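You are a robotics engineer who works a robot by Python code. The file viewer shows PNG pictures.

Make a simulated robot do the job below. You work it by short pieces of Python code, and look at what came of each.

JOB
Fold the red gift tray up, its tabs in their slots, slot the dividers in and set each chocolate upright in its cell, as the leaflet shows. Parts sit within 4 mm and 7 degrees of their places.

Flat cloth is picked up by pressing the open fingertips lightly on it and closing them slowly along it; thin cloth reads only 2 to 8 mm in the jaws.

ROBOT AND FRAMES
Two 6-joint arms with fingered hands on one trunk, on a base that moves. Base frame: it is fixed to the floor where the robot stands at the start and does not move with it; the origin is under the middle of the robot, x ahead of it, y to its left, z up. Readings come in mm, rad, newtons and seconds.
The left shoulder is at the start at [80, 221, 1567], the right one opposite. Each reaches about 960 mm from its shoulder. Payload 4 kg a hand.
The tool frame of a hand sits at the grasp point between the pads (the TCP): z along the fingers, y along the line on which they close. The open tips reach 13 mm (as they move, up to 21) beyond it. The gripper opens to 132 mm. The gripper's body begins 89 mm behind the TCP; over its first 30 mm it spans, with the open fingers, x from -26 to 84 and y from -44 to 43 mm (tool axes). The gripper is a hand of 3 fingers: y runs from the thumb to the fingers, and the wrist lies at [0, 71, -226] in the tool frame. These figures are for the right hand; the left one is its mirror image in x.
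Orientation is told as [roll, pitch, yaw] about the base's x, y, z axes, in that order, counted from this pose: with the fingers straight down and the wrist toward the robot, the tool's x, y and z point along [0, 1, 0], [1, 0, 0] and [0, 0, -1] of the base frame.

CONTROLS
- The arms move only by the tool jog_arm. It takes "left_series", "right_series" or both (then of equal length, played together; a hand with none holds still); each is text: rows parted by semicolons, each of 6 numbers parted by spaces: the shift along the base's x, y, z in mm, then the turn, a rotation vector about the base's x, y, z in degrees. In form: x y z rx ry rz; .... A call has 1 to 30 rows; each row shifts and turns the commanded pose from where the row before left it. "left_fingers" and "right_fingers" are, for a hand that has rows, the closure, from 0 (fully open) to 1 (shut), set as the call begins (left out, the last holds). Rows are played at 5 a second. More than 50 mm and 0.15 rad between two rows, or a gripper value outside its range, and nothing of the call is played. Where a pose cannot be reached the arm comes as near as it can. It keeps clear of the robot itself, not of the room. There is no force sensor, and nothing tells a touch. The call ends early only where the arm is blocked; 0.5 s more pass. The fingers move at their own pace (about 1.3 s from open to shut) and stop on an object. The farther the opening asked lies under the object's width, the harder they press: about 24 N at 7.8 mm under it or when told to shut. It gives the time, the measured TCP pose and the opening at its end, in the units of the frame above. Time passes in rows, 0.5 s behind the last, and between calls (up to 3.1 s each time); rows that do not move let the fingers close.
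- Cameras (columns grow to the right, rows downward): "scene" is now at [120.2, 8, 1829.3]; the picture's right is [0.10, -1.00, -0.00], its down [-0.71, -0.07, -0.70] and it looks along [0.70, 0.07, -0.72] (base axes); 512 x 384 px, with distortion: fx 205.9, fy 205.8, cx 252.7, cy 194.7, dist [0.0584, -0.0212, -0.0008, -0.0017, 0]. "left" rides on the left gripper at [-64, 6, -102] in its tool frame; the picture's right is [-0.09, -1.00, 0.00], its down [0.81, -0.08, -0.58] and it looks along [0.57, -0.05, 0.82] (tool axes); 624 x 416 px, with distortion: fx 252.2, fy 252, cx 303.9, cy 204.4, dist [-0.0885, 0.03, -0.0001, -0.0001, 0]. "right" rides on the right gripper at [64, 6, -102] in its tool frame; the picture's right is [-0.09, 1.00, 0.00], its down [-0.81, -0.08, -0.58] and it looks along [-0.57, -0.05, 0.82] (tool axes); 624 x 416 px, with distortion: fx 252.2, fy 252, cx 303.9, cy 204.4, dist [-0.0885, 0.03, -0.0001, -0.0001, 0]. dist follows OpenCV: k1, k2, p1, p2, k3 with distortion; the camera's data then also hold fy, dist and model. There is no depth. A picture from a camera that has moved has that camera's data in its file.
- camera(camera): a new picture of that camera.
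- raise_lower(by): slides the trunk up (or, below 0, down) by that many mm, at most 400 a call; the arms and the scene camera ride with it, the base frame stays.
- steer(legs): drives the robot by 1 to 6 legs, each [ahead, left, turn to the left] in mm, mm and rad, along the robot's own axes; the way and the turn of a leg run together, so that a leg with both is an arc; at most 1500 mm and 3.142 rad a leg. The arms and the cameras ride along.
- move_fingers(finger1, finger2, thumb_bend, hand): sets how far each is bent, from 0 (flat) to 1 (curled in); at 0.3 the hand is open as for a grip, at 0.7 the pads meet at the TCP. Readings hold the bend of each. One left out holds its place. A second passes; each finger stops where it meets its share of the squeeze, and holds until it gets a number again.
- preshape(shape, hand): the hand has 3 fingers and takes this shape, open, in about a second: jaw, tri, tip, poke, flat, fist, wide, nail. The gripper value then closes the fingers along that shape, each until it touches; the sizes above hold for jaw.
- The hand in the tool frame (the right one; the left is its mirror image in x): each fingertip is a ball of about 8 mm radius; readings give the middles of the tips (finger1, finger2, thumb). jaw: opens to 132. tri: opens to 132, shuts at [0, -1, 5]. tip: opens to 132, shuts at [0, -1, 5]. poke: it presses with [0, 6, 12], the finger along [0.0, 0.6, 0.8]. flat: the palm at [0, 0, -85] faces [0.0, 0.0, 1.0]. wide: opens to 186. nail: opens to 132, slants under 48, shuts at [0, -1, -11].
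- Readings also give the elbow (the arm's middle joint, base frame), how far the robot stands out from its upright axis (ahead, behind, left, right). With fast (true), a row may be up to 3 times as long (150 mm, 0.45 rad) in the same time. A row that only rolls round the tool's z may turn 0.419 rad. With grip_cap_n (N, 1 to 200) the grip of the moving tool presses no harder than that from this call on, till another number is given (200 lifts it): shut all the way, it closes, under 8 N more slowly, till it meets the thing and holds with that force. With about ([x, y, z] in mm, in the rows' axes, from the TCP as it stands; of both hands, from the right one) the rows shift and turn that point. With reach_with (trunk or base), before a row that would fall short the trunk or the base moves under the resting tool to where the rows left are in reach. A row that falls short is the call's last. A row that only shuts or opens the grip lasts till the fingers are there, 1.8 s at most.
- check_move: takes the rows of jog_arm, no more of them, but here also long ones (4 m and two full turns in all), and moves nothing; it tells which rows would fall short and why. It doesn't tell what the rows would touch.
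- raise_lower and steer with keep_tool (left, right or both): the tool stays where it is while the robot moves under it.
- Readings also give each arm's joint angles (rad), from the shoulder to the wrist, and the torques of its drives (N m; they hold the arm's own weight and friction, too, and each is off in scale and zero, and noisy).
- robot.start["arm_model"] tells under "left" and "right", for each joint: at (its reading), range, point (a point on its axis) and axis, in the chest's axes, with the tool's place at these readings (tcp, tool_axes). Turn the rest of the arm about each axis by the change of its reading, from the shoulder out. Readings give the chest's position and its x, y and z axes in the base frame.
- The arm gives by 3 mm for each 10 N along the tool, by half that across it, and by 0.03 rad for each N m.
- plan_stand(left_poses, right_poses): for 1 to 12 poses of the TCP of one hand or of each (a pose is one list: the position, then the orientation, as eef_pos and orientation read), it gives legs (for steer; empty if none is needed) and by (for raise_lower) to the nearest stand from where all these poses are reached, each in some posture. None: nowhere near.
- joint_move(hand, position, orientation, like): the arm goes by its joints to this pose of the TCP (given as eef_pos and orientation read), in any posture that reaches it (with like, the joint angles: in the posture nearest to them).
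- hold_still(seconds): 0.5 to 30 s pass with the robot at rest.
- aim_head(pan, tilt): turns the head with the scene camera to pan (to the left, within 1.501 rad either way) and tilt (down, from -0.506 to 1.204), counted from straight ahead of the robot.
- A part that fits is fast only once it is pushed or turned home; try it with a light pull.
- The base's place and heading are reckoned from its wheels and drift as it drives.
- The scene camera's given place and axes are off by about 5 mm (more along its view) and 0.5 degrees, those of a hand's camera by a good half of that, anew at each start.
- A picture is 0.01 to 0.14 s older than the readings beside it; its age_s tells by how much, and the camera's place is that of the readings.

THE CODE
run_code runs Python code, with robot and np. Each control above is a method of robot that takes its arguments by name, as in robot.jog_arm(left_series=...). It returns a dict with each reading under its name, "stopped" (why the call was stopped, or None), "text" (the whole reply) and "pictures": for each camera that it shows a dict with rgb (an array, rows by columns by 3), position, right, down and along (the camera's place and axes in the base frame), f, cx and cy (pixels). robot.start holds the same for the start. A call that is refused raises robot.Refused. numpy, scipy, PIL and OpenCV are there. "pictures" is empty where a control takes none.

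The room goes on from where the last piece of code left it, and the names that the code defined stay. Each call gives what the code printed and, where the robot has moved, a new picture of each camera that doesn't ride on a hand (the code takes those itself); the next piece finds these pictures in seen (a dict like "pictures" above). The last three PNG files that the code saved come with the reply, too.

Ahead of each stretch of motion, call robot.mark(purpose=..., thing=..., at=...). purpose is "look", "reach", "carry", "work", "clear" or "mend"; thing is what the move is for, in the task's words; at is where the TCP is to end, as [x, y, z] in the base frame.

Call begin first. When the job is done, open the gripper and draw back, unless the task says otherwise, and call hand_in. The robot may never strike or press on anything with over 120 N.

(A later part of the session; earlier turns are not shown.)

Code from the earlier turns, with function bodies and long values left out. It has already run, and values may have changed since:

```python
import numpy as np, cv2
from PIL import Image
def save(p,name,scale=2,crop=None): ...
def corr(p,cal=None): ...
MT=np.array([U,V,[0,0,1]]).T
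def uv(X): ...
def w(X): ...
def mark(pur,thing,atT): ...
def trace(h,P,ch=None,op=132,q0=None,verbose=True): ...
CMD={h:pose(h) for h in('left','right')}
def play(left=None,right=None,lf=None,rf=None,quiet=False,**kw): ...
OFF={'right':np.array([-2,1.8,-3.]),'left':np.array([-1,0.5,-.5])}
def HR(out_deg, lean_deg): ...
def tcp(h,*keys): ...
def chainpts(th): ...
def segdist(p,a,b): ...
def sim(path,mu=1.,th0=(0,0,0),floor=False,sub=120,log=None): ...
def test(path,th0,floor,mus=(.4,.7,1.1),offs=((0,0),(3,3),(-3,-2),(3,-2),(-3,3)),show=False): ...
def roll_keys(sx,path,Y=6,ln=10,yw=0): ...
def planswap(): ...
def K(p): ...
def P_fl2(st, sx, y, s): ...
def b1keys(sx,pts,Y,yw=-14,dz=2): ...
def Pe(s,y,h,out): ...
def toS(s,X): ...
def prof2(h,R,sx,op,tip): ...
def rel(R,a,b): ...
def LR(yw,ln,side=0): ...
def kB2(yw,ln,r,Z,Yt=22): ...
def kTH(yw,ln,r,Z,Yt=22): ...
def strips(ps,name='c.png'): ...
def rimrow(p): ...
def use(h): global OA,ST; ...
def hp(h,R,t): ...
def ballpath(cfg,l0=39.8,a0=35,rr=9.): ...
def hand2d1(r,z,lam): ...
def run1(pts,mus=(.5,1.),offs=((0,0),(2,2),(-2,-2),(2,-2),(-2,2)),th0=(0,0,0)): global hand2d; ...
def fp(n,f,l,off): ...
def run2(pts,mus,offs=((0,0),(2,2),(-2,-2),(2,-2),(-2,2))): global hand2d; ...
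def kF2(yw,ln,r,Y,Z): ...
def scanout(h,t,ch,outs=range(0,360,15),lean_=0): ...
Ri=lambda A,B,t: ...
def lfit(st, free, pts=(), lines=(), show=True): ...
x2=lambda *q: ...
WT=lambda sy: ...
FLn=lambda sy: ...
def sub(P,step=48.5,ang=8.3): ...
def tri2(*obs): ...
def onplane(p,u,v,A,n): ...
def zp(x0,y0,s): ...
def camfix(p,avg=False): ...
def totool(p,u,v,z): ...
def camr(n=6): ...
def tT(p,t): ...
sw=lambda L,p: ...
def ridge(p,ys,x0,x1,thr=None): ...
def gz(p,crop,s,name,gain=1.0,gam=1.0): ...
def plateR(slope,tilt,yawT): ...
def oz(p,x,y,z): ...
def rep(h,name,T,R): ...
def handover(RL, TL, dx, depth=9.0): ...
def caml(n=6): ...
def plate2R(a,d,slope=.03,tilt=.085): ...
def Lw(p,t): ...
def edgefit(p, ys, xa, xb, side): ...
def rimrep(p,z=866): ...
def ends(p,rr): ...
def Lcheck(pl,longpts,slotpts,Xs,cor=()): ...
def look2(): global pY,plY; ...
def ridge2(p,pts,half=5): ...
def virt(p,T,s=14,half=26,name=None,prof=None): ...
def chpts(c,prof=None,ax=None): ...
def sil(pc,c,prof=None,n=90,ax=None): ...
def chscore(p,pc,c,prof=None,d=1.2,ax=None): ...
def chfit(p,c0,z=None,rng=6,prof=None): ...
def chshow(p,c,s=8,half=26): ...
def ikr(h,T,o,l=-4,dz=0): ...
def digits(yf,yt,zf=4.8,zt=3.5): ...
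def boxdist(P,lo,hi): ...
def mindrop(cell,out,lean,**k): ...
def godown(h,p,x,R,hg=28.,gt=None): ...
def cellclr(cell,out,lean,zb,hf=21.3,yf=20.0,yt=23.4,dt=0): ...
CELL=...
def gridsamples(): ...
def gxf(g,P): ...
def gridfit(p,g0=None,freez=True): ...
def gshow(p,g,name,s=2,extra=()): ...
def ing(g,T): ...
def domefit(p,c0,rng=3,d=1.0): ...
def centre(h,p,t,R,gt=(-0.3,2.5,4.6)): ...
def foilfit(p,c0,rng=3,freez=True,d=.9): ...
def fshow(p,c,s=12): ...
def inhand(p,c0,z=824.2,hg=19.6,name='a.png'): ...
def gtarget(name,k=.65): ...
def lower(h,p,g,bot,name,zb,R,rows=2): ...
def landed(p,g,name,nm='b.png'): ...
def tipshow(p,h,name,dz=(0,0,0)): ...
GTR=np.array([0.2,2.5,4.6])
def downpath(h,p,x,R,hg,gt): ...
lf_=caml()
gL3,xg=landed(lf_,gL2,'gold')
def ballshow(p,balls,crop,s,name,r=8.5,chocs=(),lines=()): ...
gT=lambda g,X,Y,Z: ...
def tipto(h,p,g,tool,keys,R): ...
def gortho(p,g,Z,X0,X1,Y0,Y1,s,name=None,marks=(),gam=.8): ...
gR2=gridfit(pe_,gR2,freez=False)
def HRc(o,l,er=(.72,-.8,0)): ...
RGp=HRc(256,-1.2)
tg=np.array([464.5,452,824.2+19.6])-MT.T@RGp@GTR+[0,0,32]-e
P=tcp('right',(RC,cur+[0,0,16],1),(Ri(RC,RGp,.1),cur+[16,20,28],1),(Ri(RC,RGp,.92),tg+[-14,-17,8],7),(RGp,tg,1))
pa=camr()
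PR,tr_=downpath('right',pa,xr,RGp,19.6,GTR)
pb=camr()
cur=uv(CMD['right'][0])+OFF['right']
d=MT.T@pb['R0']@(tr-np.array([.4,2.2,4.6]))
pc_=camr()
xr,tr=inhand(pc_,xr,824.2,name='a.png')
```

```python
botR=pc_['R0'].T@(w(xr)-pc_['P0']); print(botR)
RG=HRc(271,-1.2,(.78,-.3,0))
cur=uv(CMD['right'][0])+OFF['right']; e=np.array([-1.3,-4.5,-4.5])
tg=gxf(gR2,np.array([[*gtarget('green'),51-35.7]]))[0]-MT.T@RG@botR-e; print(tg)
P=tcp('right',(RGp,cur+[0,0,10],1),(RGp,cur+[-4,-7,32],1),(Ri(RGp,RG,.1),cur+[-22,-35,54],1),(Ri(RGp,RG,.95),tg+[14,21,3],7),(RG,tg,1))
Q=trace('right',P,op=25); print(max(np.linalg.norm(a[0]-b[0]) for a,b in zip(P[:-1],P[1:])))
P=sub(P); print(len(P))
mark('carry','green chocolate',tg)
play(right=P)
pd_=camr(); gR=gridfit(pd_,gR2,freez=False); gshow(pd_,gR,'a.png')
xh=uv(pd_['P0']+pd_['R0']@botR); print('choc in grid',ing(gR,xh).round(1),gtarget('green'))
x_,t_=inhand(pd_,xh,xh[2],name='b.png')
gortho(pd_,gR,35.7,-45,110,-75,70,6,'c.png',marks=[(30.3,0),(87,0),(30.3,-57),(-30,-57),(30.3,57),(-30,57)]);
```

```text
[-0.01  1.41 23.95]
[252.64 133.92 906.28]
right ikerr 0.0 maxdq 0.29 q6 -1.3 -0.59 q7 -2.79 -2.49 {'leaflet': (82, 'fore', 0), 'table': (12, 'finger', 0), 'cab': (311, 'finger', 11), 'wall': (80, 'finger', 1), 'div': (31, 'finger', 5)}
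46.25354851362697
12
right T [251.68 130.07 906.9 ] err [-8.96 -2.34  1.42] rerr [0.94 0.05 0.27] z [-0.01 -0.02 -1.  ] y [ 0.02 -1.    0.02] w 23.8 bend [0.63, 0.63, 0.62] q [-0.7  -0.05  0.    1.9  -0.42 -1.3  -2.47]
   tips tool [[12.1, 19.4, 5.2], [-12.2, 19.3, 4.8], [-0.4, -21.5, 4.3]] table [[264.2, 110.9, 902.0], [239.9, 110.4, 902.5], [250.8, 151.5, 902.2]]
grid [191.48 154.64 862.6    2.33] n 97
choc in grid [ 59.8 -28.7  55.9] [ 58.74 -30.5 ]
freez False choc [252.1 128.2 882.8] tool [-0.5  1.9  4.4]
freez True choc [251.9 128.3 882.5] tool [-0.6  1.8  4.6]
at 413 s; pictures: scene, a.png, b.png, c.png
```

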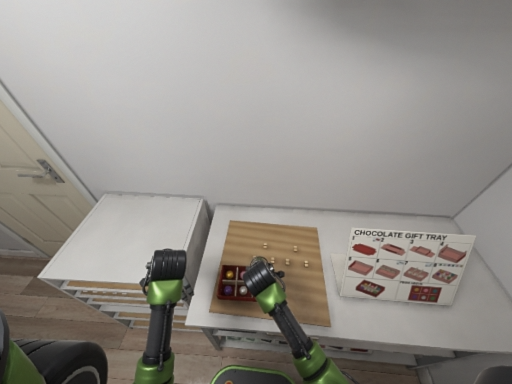

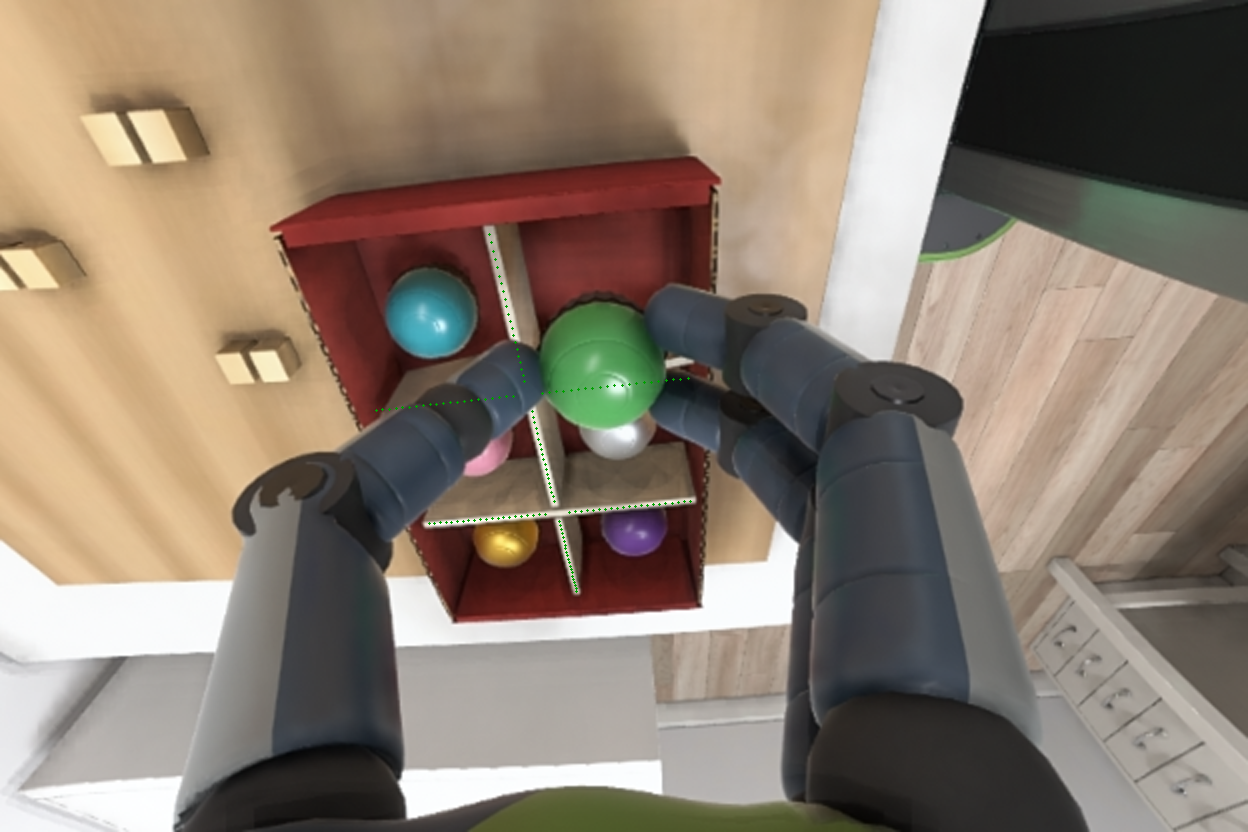

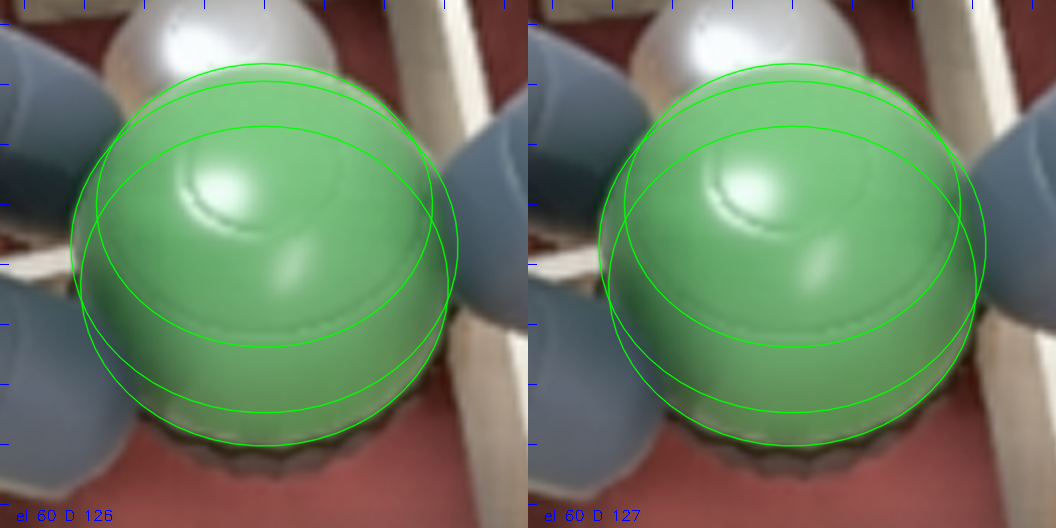

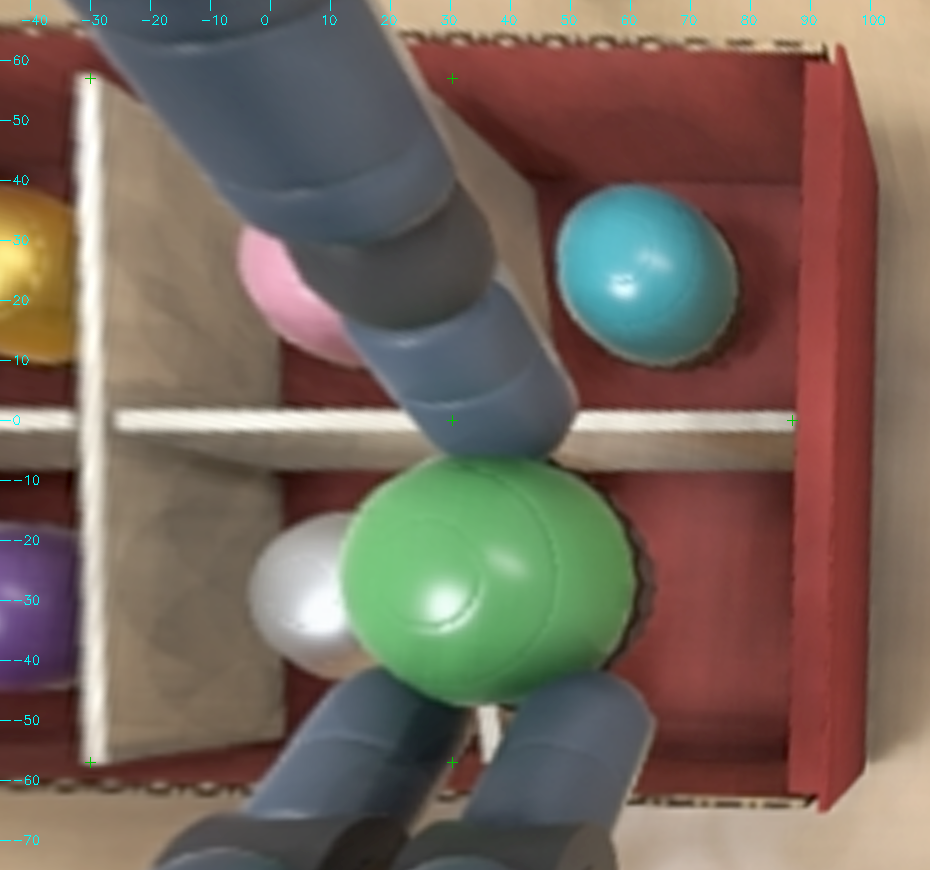

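```python
xt=foilfit(pd_,gT(gR,57,32,0),4,False); print('teal',ing(gR,xt).round(1)); print('teal free',ing(gR,foilfit(pd_,xt,2,True)).round(1))
Image.fromarray(fshow(pd_,xt)).save('b.png')
gortho(pd_,gR,43,-105,110,-75,75,5,'a.png');
```

```text
teal [55.2 31.6  0. ]
teal free [55.4 31.4  0.4]
at 413 s; pictures: b.png, a.png
```

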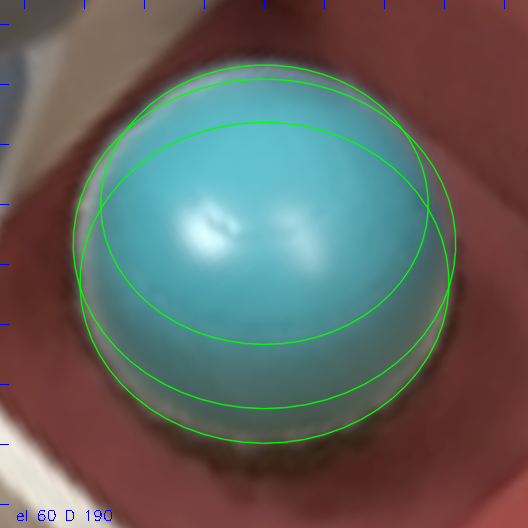

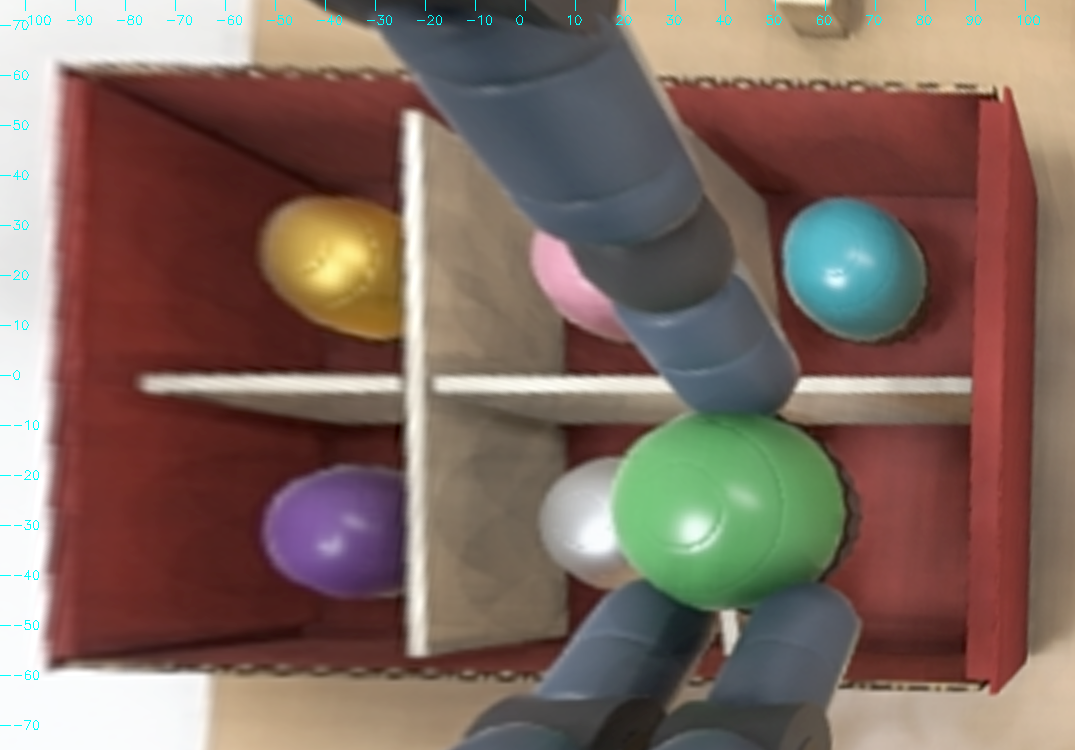

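```python
botR=np.array([-.3,1.5,23.95])
now=ing(gR,uv(pd_['P0']+pd_['R0']@botR))
play(right=tipto('right',pd_,gR,botR,[(59.6,-30.0,46,1),(59.6,-30.0,29,2)],RG))
pe_=camr(); gR2=gridfit(pe_,gR,freez=False); print(ing(gR2,uv(pe_['P0']+pe_['R0']@botR)).round(1))
gortho(pe_,gR2,35.7,-45,110,-75,70,6,'a.png',marks=[(30.3,0),(87,0),(30.3,-57),(-30,-57),(30.3,57),(-30,57)]); save(pe_,'b.png',2)
```

```text
right T [251.44 126.17 877.5 ] err [-9.36 -5.08 -1.08] rerr [ 0.89 -0.01  0.15] z [-0.   -0.02 -1.  ] y [ 0.02 -1.    0.02] w 23.8 bend [0.63, 0.63, 0.62] q [-0.72 -0.07  0.    1.83 -0.43 -1.23 -2.42]
   tips tool [[12.1, 19.4, 5.2], [-12.2, 19.3, 4.8], [-0.4, -21.5, 4.3]] table [[263.9, 106.9, 872.6], [239.6, 106.5, 873.1], [250.6, 147.6, 872.8]]
grid [193.16 154.51 862.6    2.28] n 99
[ 56.4 -32.6  26.5]
at 414 s; pictures: scene, a.png, b.png
```

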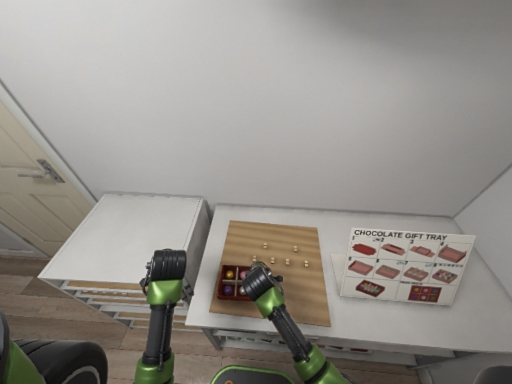

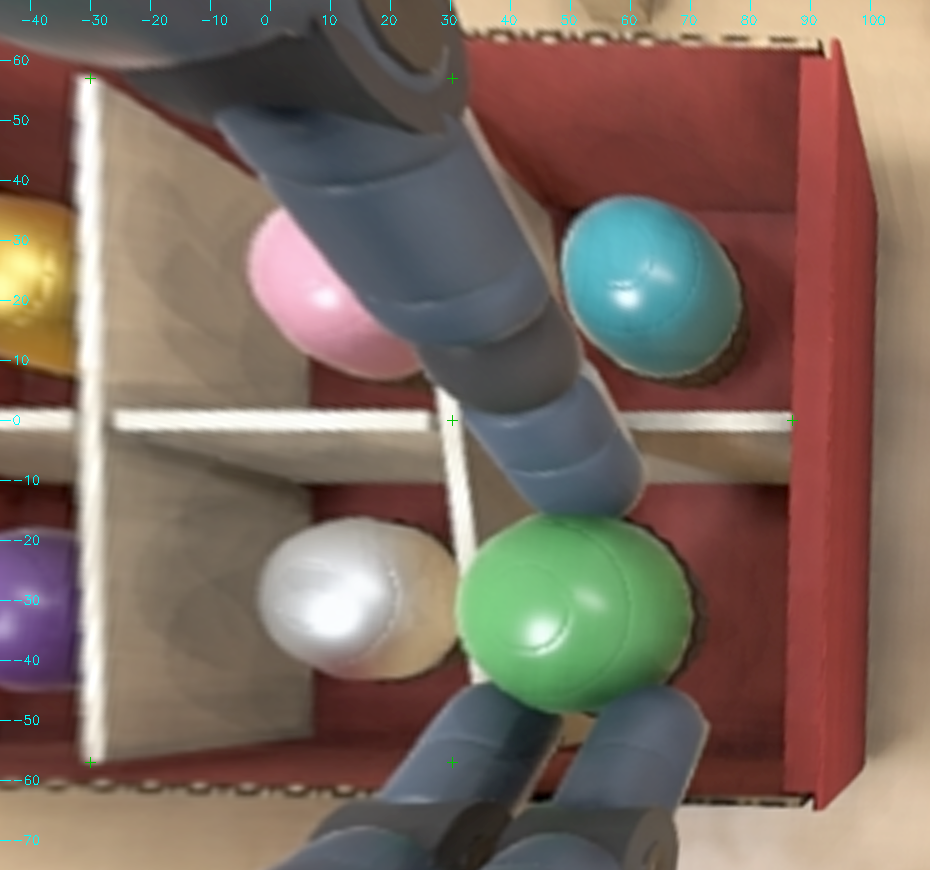

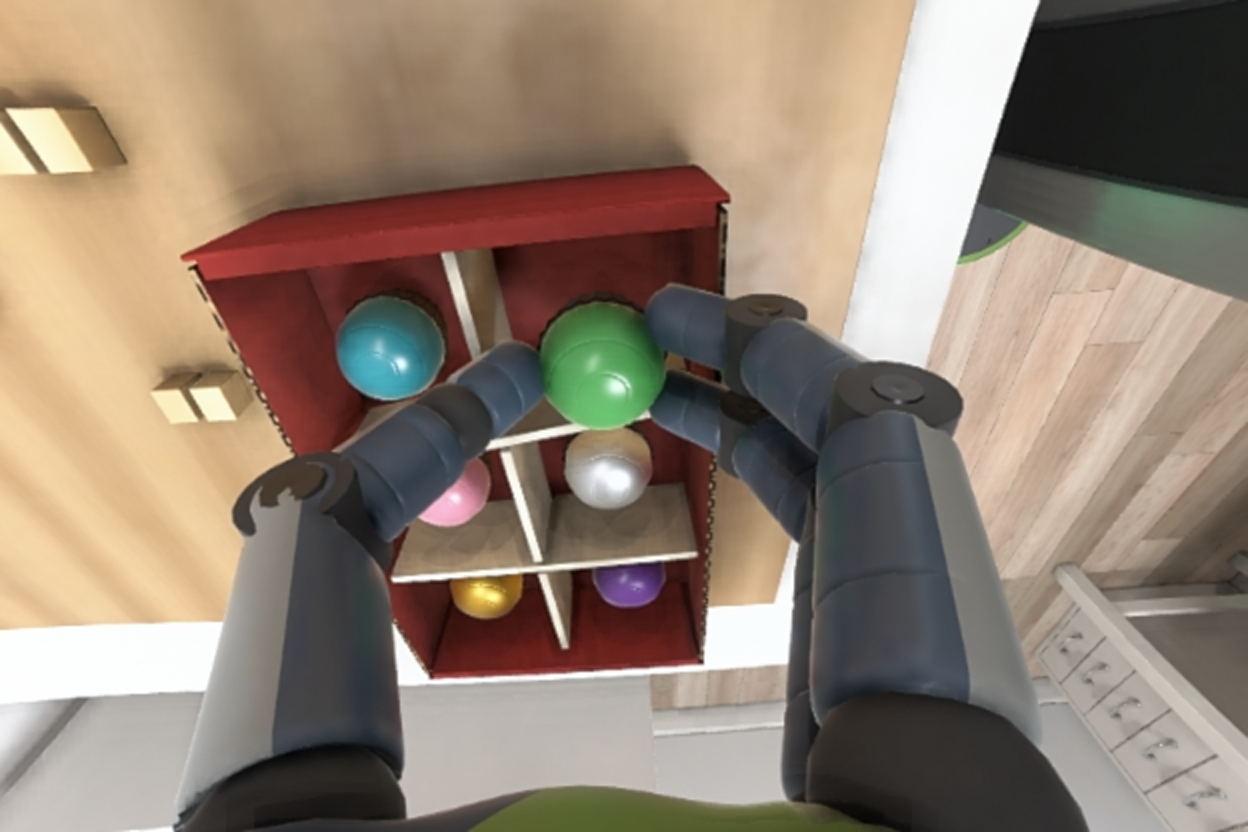

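```python
play(right=tipto('right',pe_,gR2,botR,[(59.0,-30.0,28,1)],RG))
pe_=camr(); gR2=gridfit(pe_,gR2,freez=False); print(ing(gR2,uv(pe_['P0']+pe_['R0']@botR)).round(1))
gf=gridfit(pe_,gR2,freez=True); print(ing(gf,uv(pe_['P0']+pe_['R0']@botR)).round(1))
gortho(pe_,gR2,35.7,-45,110,-75,70,6,'a.png',marks=[(30.3,0),(87,0),(30.3,-57),(-30,-57),(30.3,57),(-30,57)]);
```

```text
right T [253.78 129.98 878.1 ] err [-9.49 -3.92 -2.  ] rerr [1.   0.11 0.15] z [-0.01 -0.02 -1.  ] y [ 0.02 -1.    0.02] w 23.8 bend [0.63, 0.63, 0.62] q [-0.7  -0.06  0.    1.82 -0.43 -1.23 -2.43]
   tips tool [[12.1, 19.4, 5.2], [-12.2, 19.3, 4.8], [-0.4, -21.5, 4.3]] table [[266.2, 110.7, 873.1], [241.9, 110.4, 873.7], [252.9, 151.4, 873.4]]
grid [191.86 154.58 862.6    2.29] n 98
[ 59.8 -28.9  27.3]
grid [197.92 153.45 867.17   2.34] n 104
[ 53.8 -27.6  22.7]
at 415 s; pictures: scene, a.png
```

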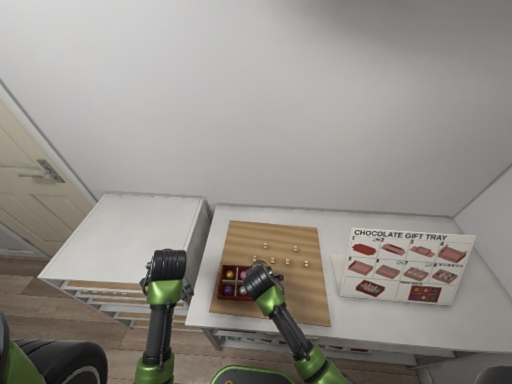

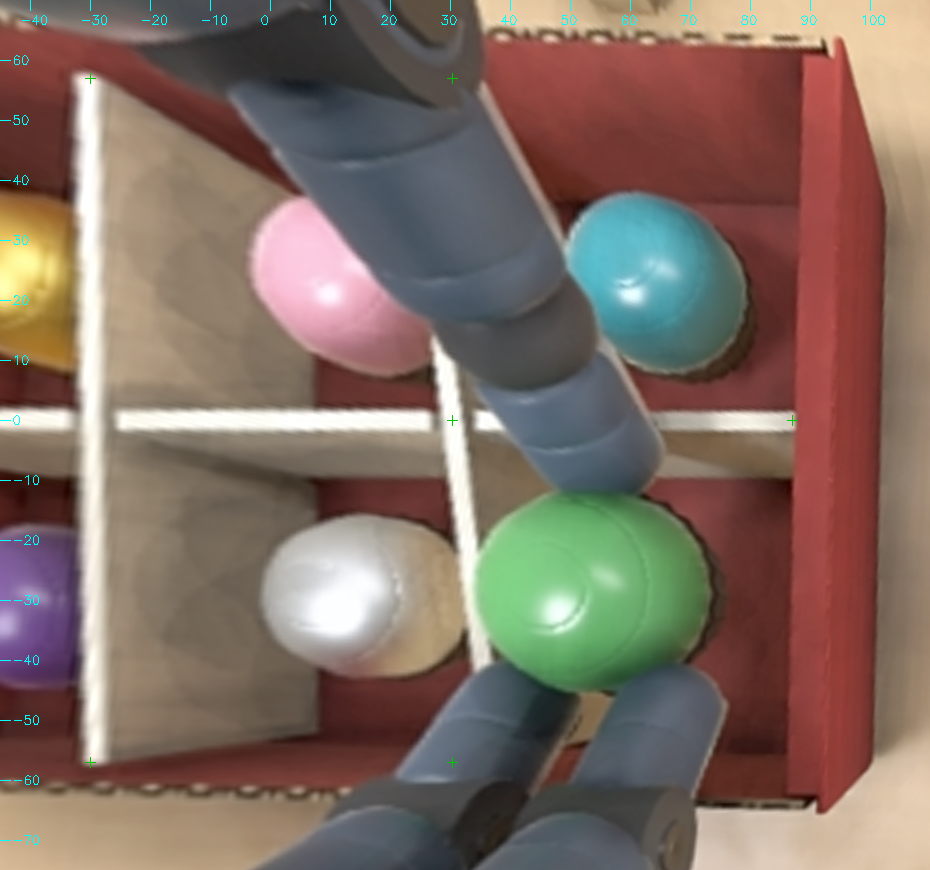

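```python
play(right=tipto('right',pe_,gR2,botR,[(59.6,-29.7,28.9,1)],RG),quiet=True)
pe_=camr(); gR2=gridfit(pe_,gR2,freez=False); n_=ing(gR2,uv(pe_['P0']+pe_['R0']@botR)); print(n_.round(1))
if abs(n_[0]-59.3)<1.6 and abs(n_[1]+29.7)<1.6 and 27.7<n_[2]<31.5:
    mark('clear','green chocolate',uv(CMD['right'][0])+OFF['right'])
    play(right=[CMD['right']]*2,rf=1-32/132)
    pf_=camr(); gR3,xg=landed(pf_,gR2,'green'); gshow(pf_,gR3,'a.png')
```

```text
grid [192.34 154.42 862.6    2.23] n 97
[ 59.6 -29.7  28.4]
right T [254.35 129.38 880.1 ] err [-8.76 -3.74 -1.61] rerr [1.   0.11 0.03] z [-0.01 -0.02 -1.  ] y [ 0.02 -1.    0.02] w 30.4 bend [0.6, 0.6, 0.61] q [-0.71 -0.06  0.    1.83 -0.43 -1.23 -2.43]
   tips tool [[12.2, 23.5, 5.7], [-12.9, 24.8, 5.6], [-0.2, -24.6, 3.9]] table [[266.9, 106.0, 874.7], [241.9, 104.3, 875.0], [253.7, 153.9, 875.8]]
grid [192.43 154.44 862.6    2.25] n 100
green at [ 63.1 -29.3   0. ] target [ 58.7 -30.5]
at 416 s; pictures: scene, b.png, a.png
```

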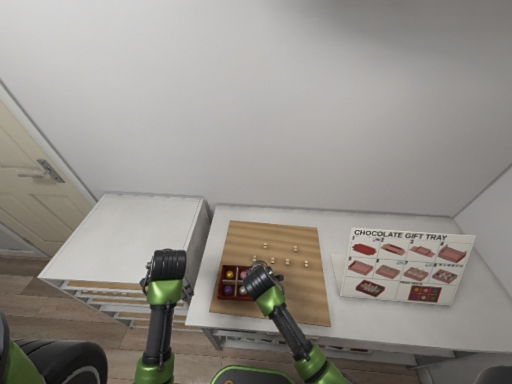

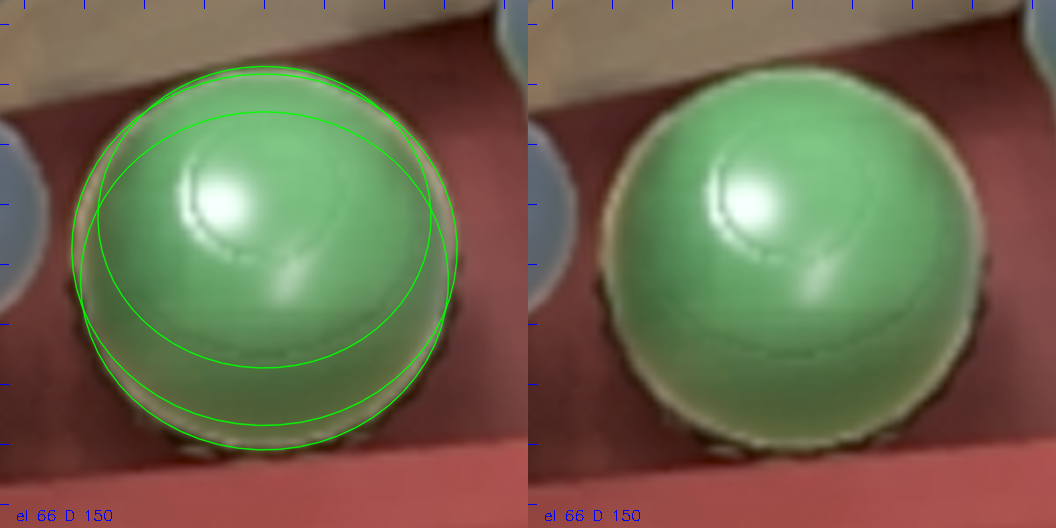

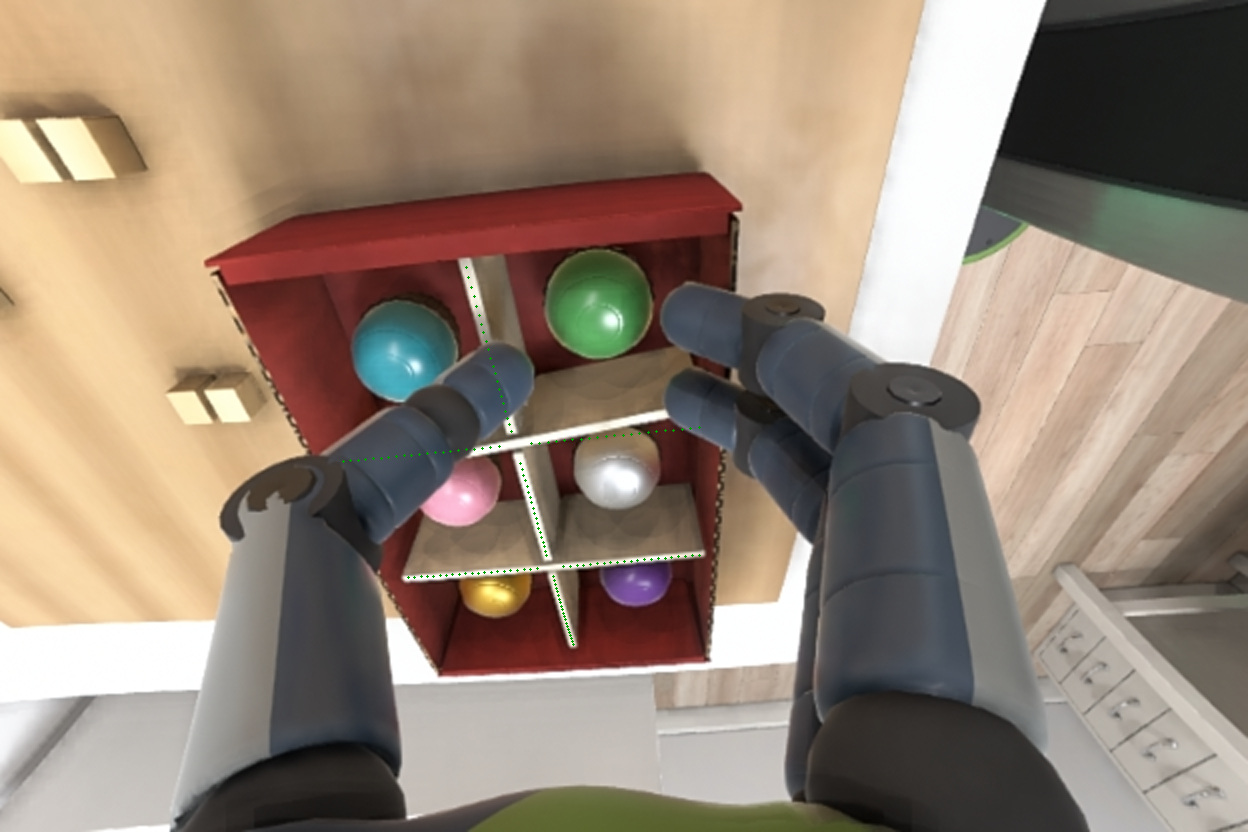

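```python
print(ing(gL3,uv(corr(lf_)['position'])).round(1), ing(gR3,uv(corr(pf_)['position'])).round(1))
a=gortho(lf_,gL3,40.2,-105,-45,-70,70,6); b=gortho(lf_,gL3,35.7,-105,-45,-70,70,6); c=gortho(pf_,gR3,40.2,45,105,-70,70,6)
Image.fromarray(np.hstack([a,b,c])).save('a.png')
```

```text
[-110.1  -11.8  155.2] [122.8 -36.2 152.7]
at 416 s; pictures: a.png
```

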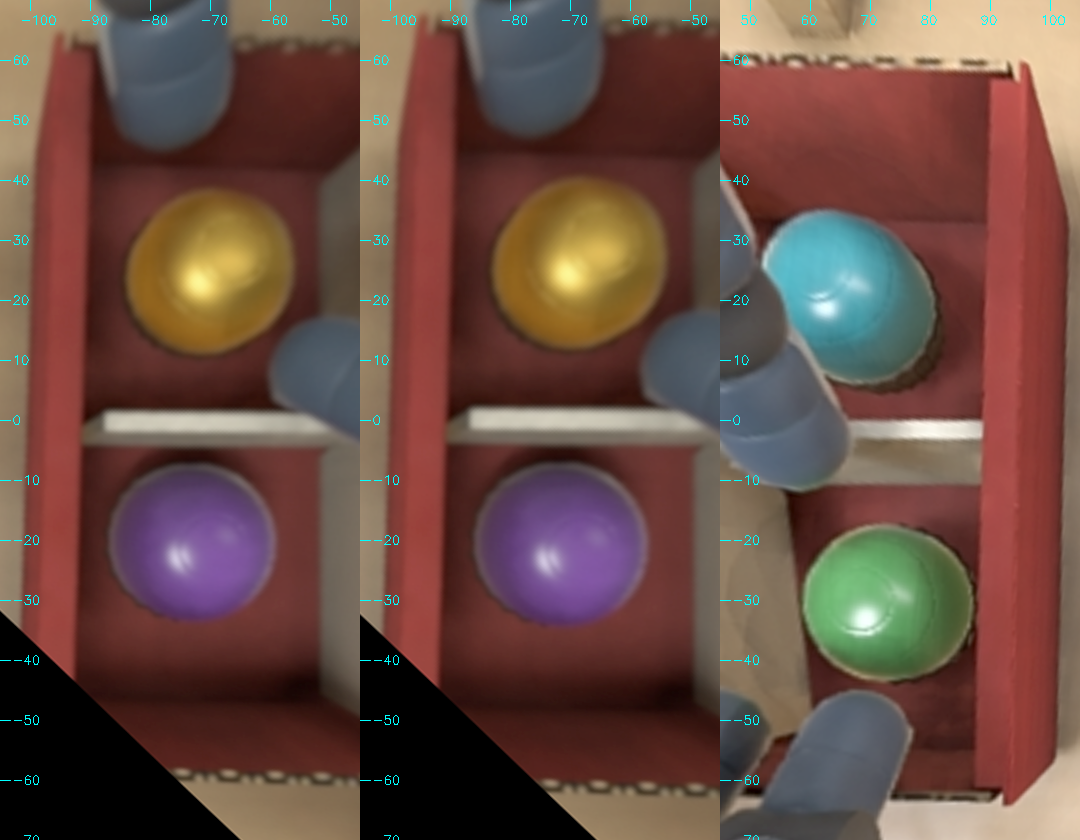

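```python
TRG=np.array([-1.45,.25,-1.43]); CELL.update(gold=(-60,30),pink=(0,30),teal=(60,30),purple=(-60,-30),silver=(0,-30),green=(60,-30))
RW=HRc(271,0,(.95,0,0)); TBr=np.array([.5,-65,4.])
cur=uv(CMD['right'][0])+OFF['right']; e=uv(pf_['P0'])-cur; print(e)
hov=gT(gR3,39.5,40.8,58)-MT.T@HR(271,0)@TBr-e; print(hov)
mark('mend','teal chocolate',hov)
play(right=tcp('right',(RG,cur+[0,0,16],1),(RW,cur+[-6,1.5,36],1)),quiet=True)
play(right=tcp('right',(RW,hov+[3,-1,8],2),(RW,hov,2)),rf=1-116/132)
pg=camr(); gR4=gridfit(pg,gR3,freez=False); gshow(pg,gR4,'b.png')
xt=foilfit(pg,gT(gR4,55.5,31.6,0),3,False); print('teal',ing(gR4,xt).round(1),'ball',ing(gR4,uv(pg['P0']+pg['R0']@TBr)).round(1))
ballshow(pg,[TBr],(110,90,300,260),6,'a.png',chocs=[xt])
```

```text
[-1.72 -5.51 -3.12]
[232.65 137.27 892.02]
right T [229.32 130.61 890.9 ] err [-11.34  -5.16  -0.32] rerr [ 0.84 -0.06  0.22] z [ 0. -0. -1.] y [ 0.02 -1.    0.  ] w 114.6 bend [0.35, 0.35, 0.35] q [-0.76 -0.02  0.    1.81 -0.47 -1.26 -2.39]
   tips tool [[12.6, 65.0, 5.5], [-11.8, 64.4, 5.2], [0.1, -67.2, 4.2]] table [[243.3, 65.9, 885.5], [218.9, 66.0, 885.8], [228.0, 197.8, 886.6]]
grid [191.43 155.04 862.6    2.37] n 109
teal [55.7 31.7  0. ] ball [38.7 39.6 58.9]
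at 418 s; pictures: scene, b.png, a.png
```

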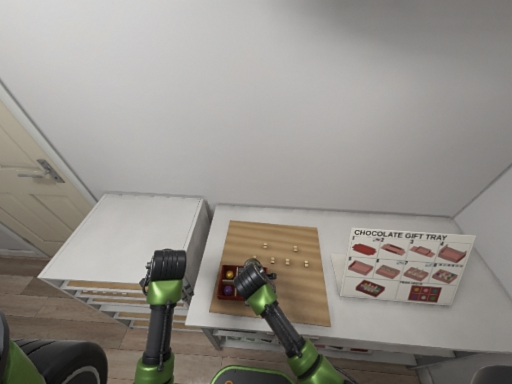

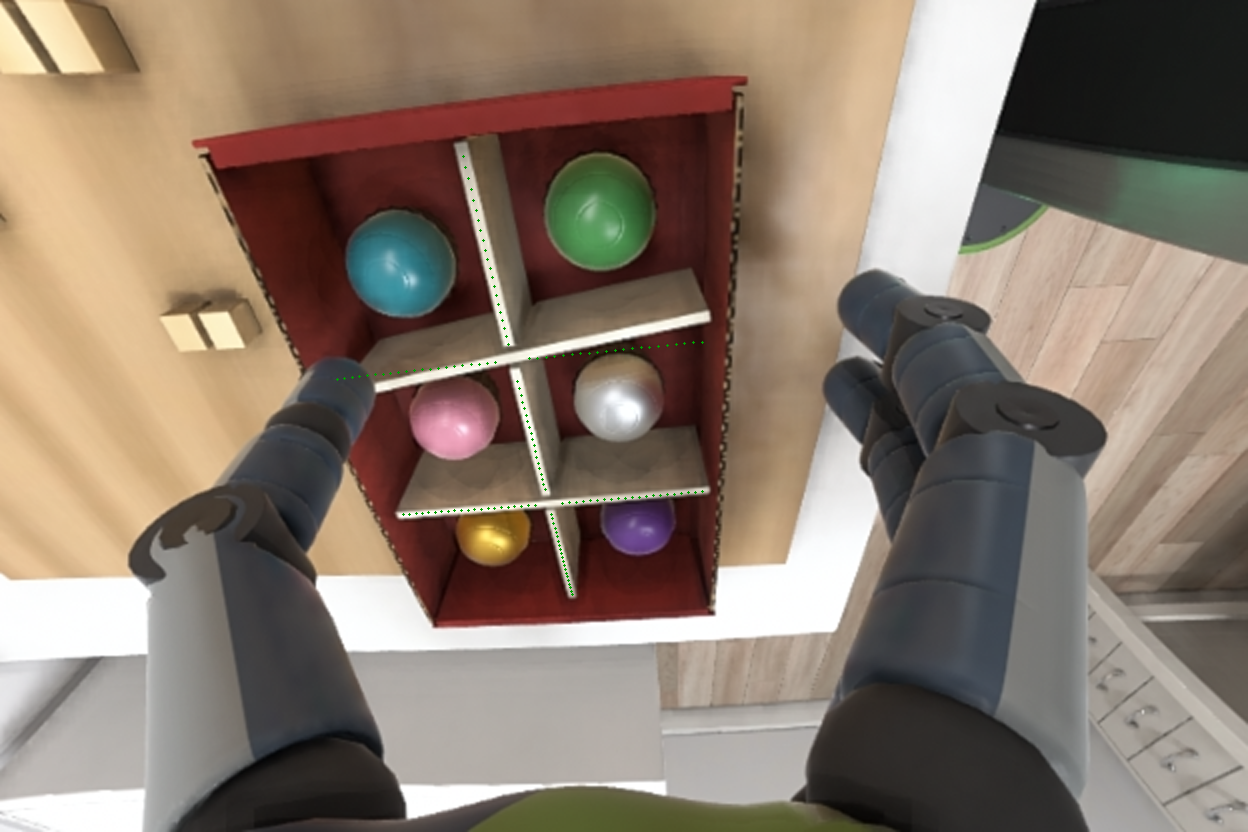

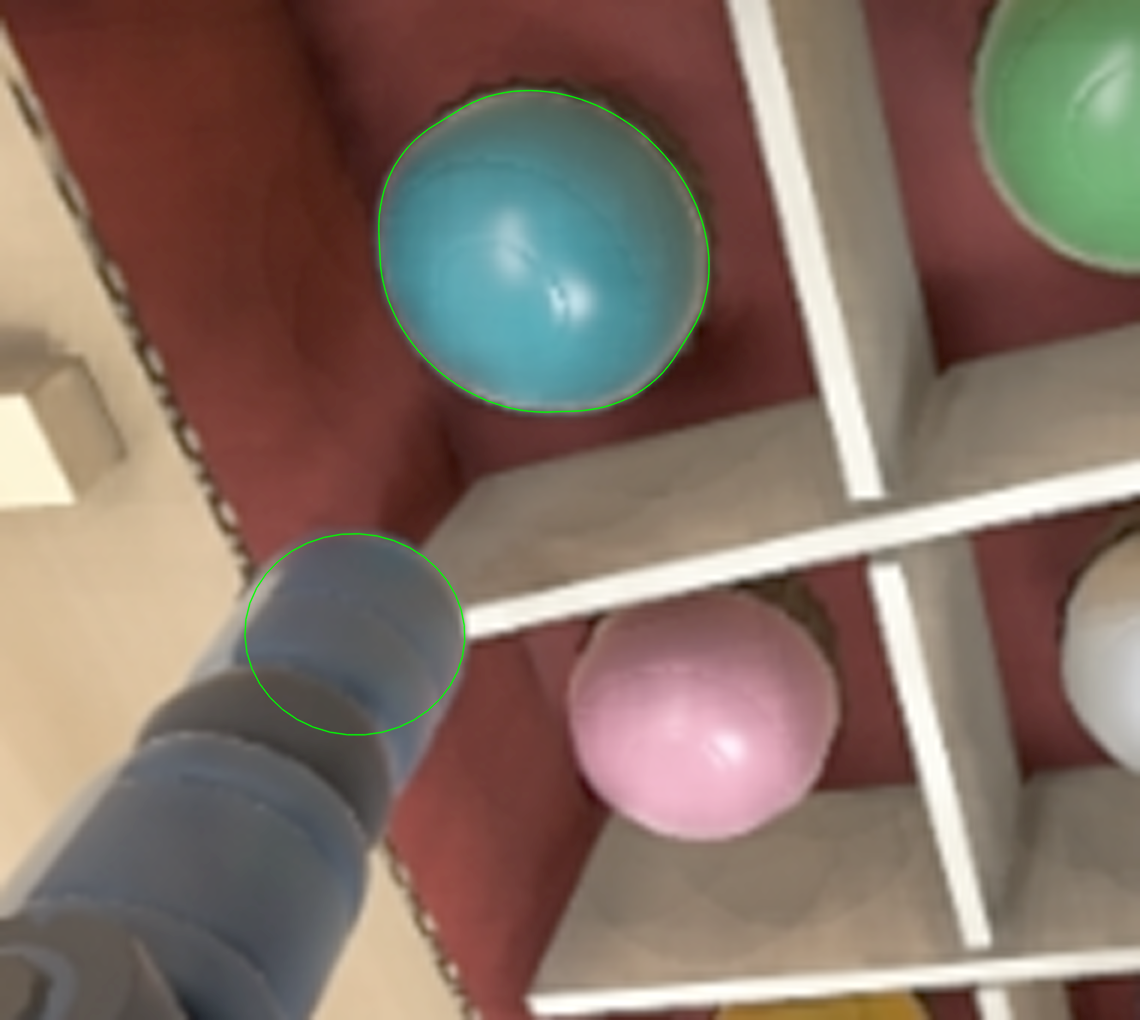

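```python
play(right=tipto('right',pg,gR4,TBr,[(38.8,43,48,1),(38.8,43,30.8,2)],RW))
ph=camr(); gR5=gridfit(ph,gR4,freez=False)
xt=foilfit(ph,gT(gR5,55.5,31.6,0),3,False); print('teal',ing(gR5,xt).round(1),'ball',ing(gR5,uv(ph['P0']+ph['R0']@TBr)).round(1),'target',gtarget('teal'))
ballshow(ph,[TBr],(110,90,300,260),6,'a.png',chocs=[xt])
```

```text
right T [228.28 135.18 860.4 ] err [-12.33  -4.01  -2.7 ] rerr [0.95 0.06 0.22] z [-0. -0. -1.] y [ 0.02 -1.    0.  ] w 114.9 bend [0.35, 0.35, 0.35] q [-0.76 -0.02  0.    1.72 -0.48 -1.19 -2.35]
   tips tool [[12.6, 65.0, 5.5], [-11.8, 64.4, 5.2], [0.1, -67.2, 4.2]] table [[242.2, 70.5, 854.9], [217.8, 70.5, 855.2], [226.9, 202.4, 856.2]]
grid [191.67 155.37 862.6    2.25] n 108
teal [54.9 31.6  0. ] ball [37.6 43.7 29.5] target [59.53 29.18]
at 420 s; pictures: scene, a.png
```

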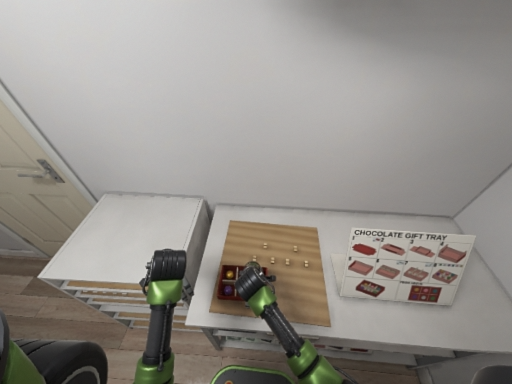

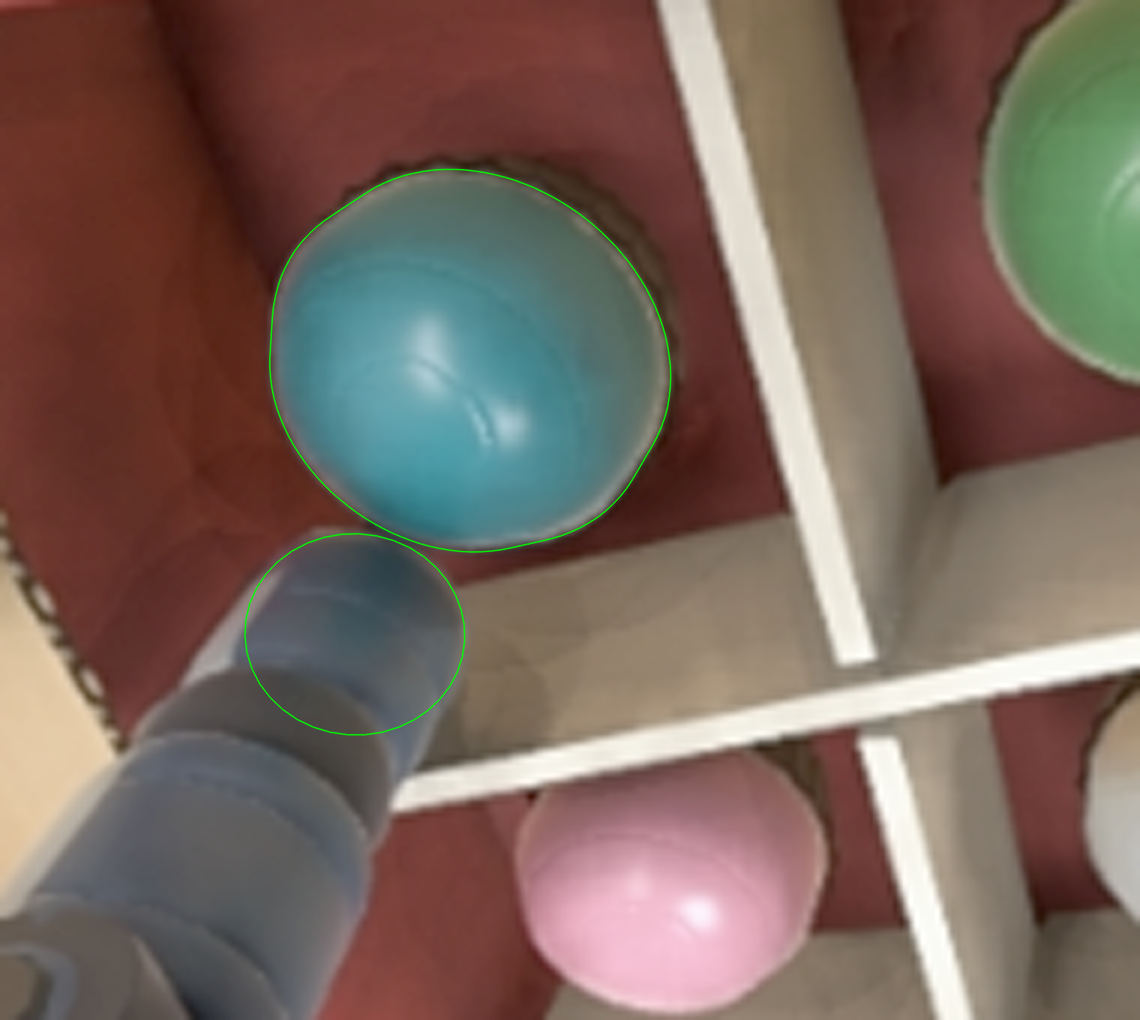

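```python
b0=ing(gR5,uv(ph['P0']+ph['R0']@TBr))
play(right=tipto('right',ph,gR5,TBr,[(b0[0]+5.3,b0[1]-2.8,b0[2],3)],RW))
pi_=camr(); gR6=gridfit(pi_,gR5,freez=False)
xt=foilfit(pi_,gT(gR6,59,29.5,0),4,False); print('teal',ing(gR6,xt).round(1),'ball',ing(gR6,uv(pi_['P0']+pi_['R0']@TBr)).round(1),'target',gtarget('teal'))
xg=foilfit(pi_,gT(gR6,63,-29.3,0),4,False); print('green',ing(gR6,xg).round(1),gtarget('green'))
ballshow(pi_,[TBr],(110,70,360,260),5,'a.png',chocs=[xt,xg])
```

```text
right T [234.07 131.53 862.7 ] err [-11.95  -5.08  -0.4 ] rerr [0.95 0.06 0.22] z [-0. -0. -1.] y [ 0.02 -1.    0.  ] w 114.9 bend [0.35, 0.35, 0.35] q [-0.75 -0.03  0.    1.74 -0.48 -1.18 -2.36]
   tips tool [[12.6, 65.0, 5.5], [-11.8, 64.4, 5.2], [0.1, -67.2, 4.2]] table [[248.0, 66.8, 857.2], [223.6, 66.9, 857.5], [232.7, 198.7, 858.5]]
grid [190.44 154.46 862.6    2.23] n 111
teal [59.2 30.2  0. ] ball [44.2 41.8 30.9] target [59.53 29.18]
green [ 64.3 -29.6   0. ] [ 58.56 -30.8 ]
at 421 s; pictures: scene, a.png
```

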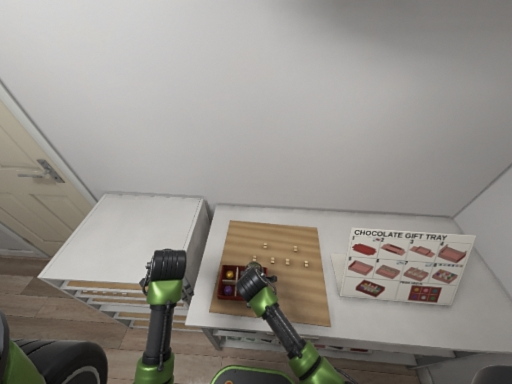

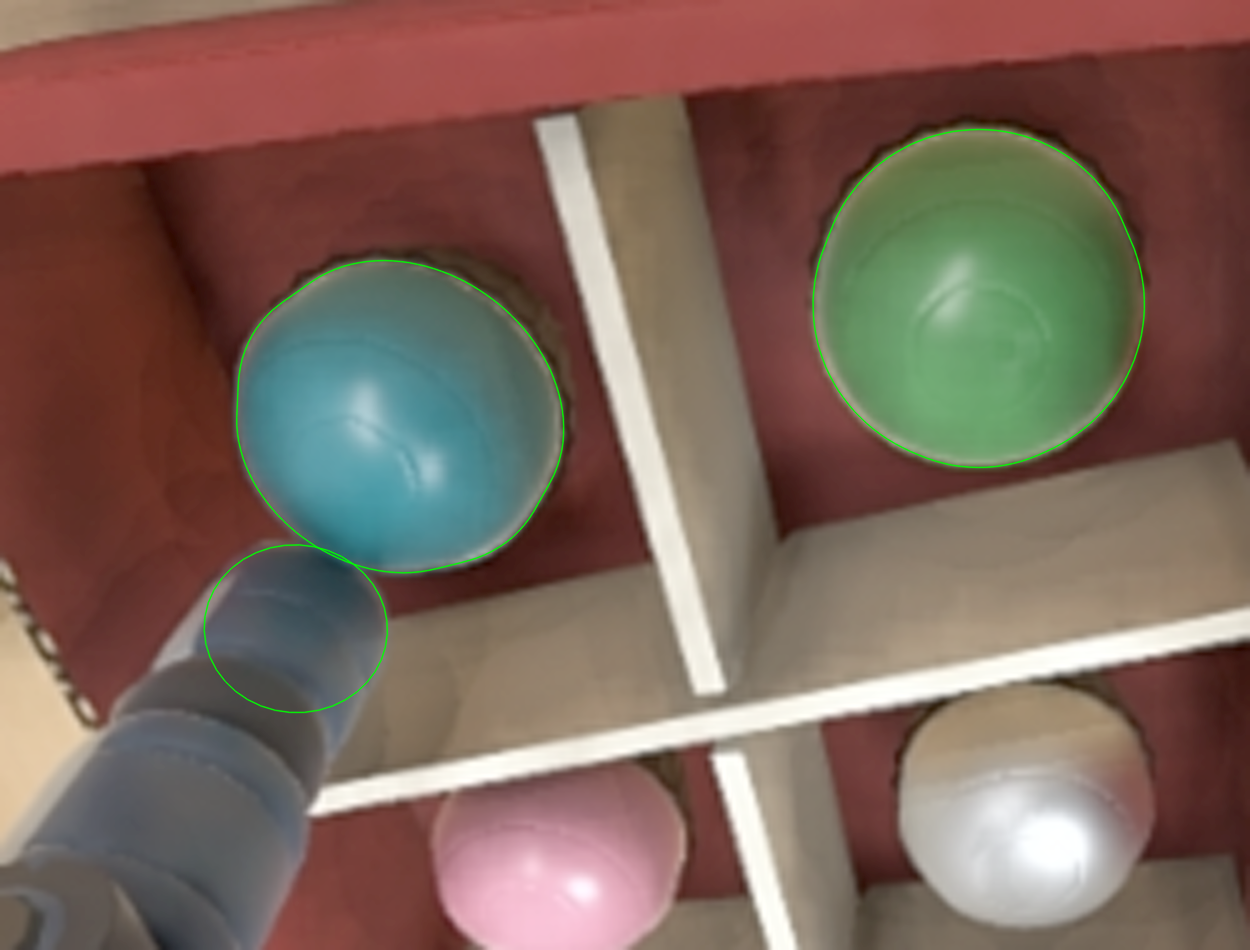

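```python
b0=ing(gR6,uv(pi_['P0']+pi_['R0']@TBr))-[.8,0,0]
P=tipto('right',pi_,gR6,TBr,[(b0[0]-1,b0[1]+1,b0[2]+10,1),(b0[0]+5,b0[1]-5,56,1),(72,-10,58,2),(78,-17.5,52,1),(78,-17.5,38,1)],RW)
mark('mend','green chocolate',uv(P[-1][0])+OFF['right'])
Q=trace('right',P,op=116)
play(right=P)
pj=camr(); gR7=gridfit(pj,gR6,freez=False)
xg=foilfit(pj,gT(gR7,63.4,-29.5,0),3,False); print('green',ing(gR7,xg).round(1),'ball',ing(gR7,uv(pj['P0']+pj['R0']@TBr)).round(1),gtarget('green'))
ballshow(pj,[TBr],(110,110,300,290),5,'a.png',chocs=[xg]); gshow(pj,gR7,'b.png')
```

```text
right ikerr 0.0 maxdq 0.07 q6 -1.27 -1.18 q7 -2.44 -2.39 {'leaflet': (252, 'cam', 6), 'table': (24, 'finger', 0), 'cab': (289, 'hand', 0), 'wall': (370, 'finger', 1), 'div': (33, 'finger', 0)}
right T [272.81  74.33 870.3 ] err [-9.32 -4.32  0.11] rerr [0.95 0.06 0.22] z [-0. -0. -1.] y [ 0.02 -1.    0.  ] w 114.9 bend [0.35, 0.35, 0.35] q [-0.79 -0.21  0.    1.94 -0.49 -1.22 -2.34]
   tips tool [[12.6, 65.0, 5.5], [-11.8, 64.4, 5.2], [0.1, -67.2, 4.2]] table [[286.8, 9.6, 864.8], [262.4, 9.7, 865.1], [271.5, 141.5, 866.1]]
grid [192.82 153.49 862.6    2.19] n 88
green [ 63.3 -29.5   0. ] ball [ 78.4 -16.4  38.5] [ 58.56 -30.8 ]
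at 423 s; pictures: scene, a.png, b.png
```

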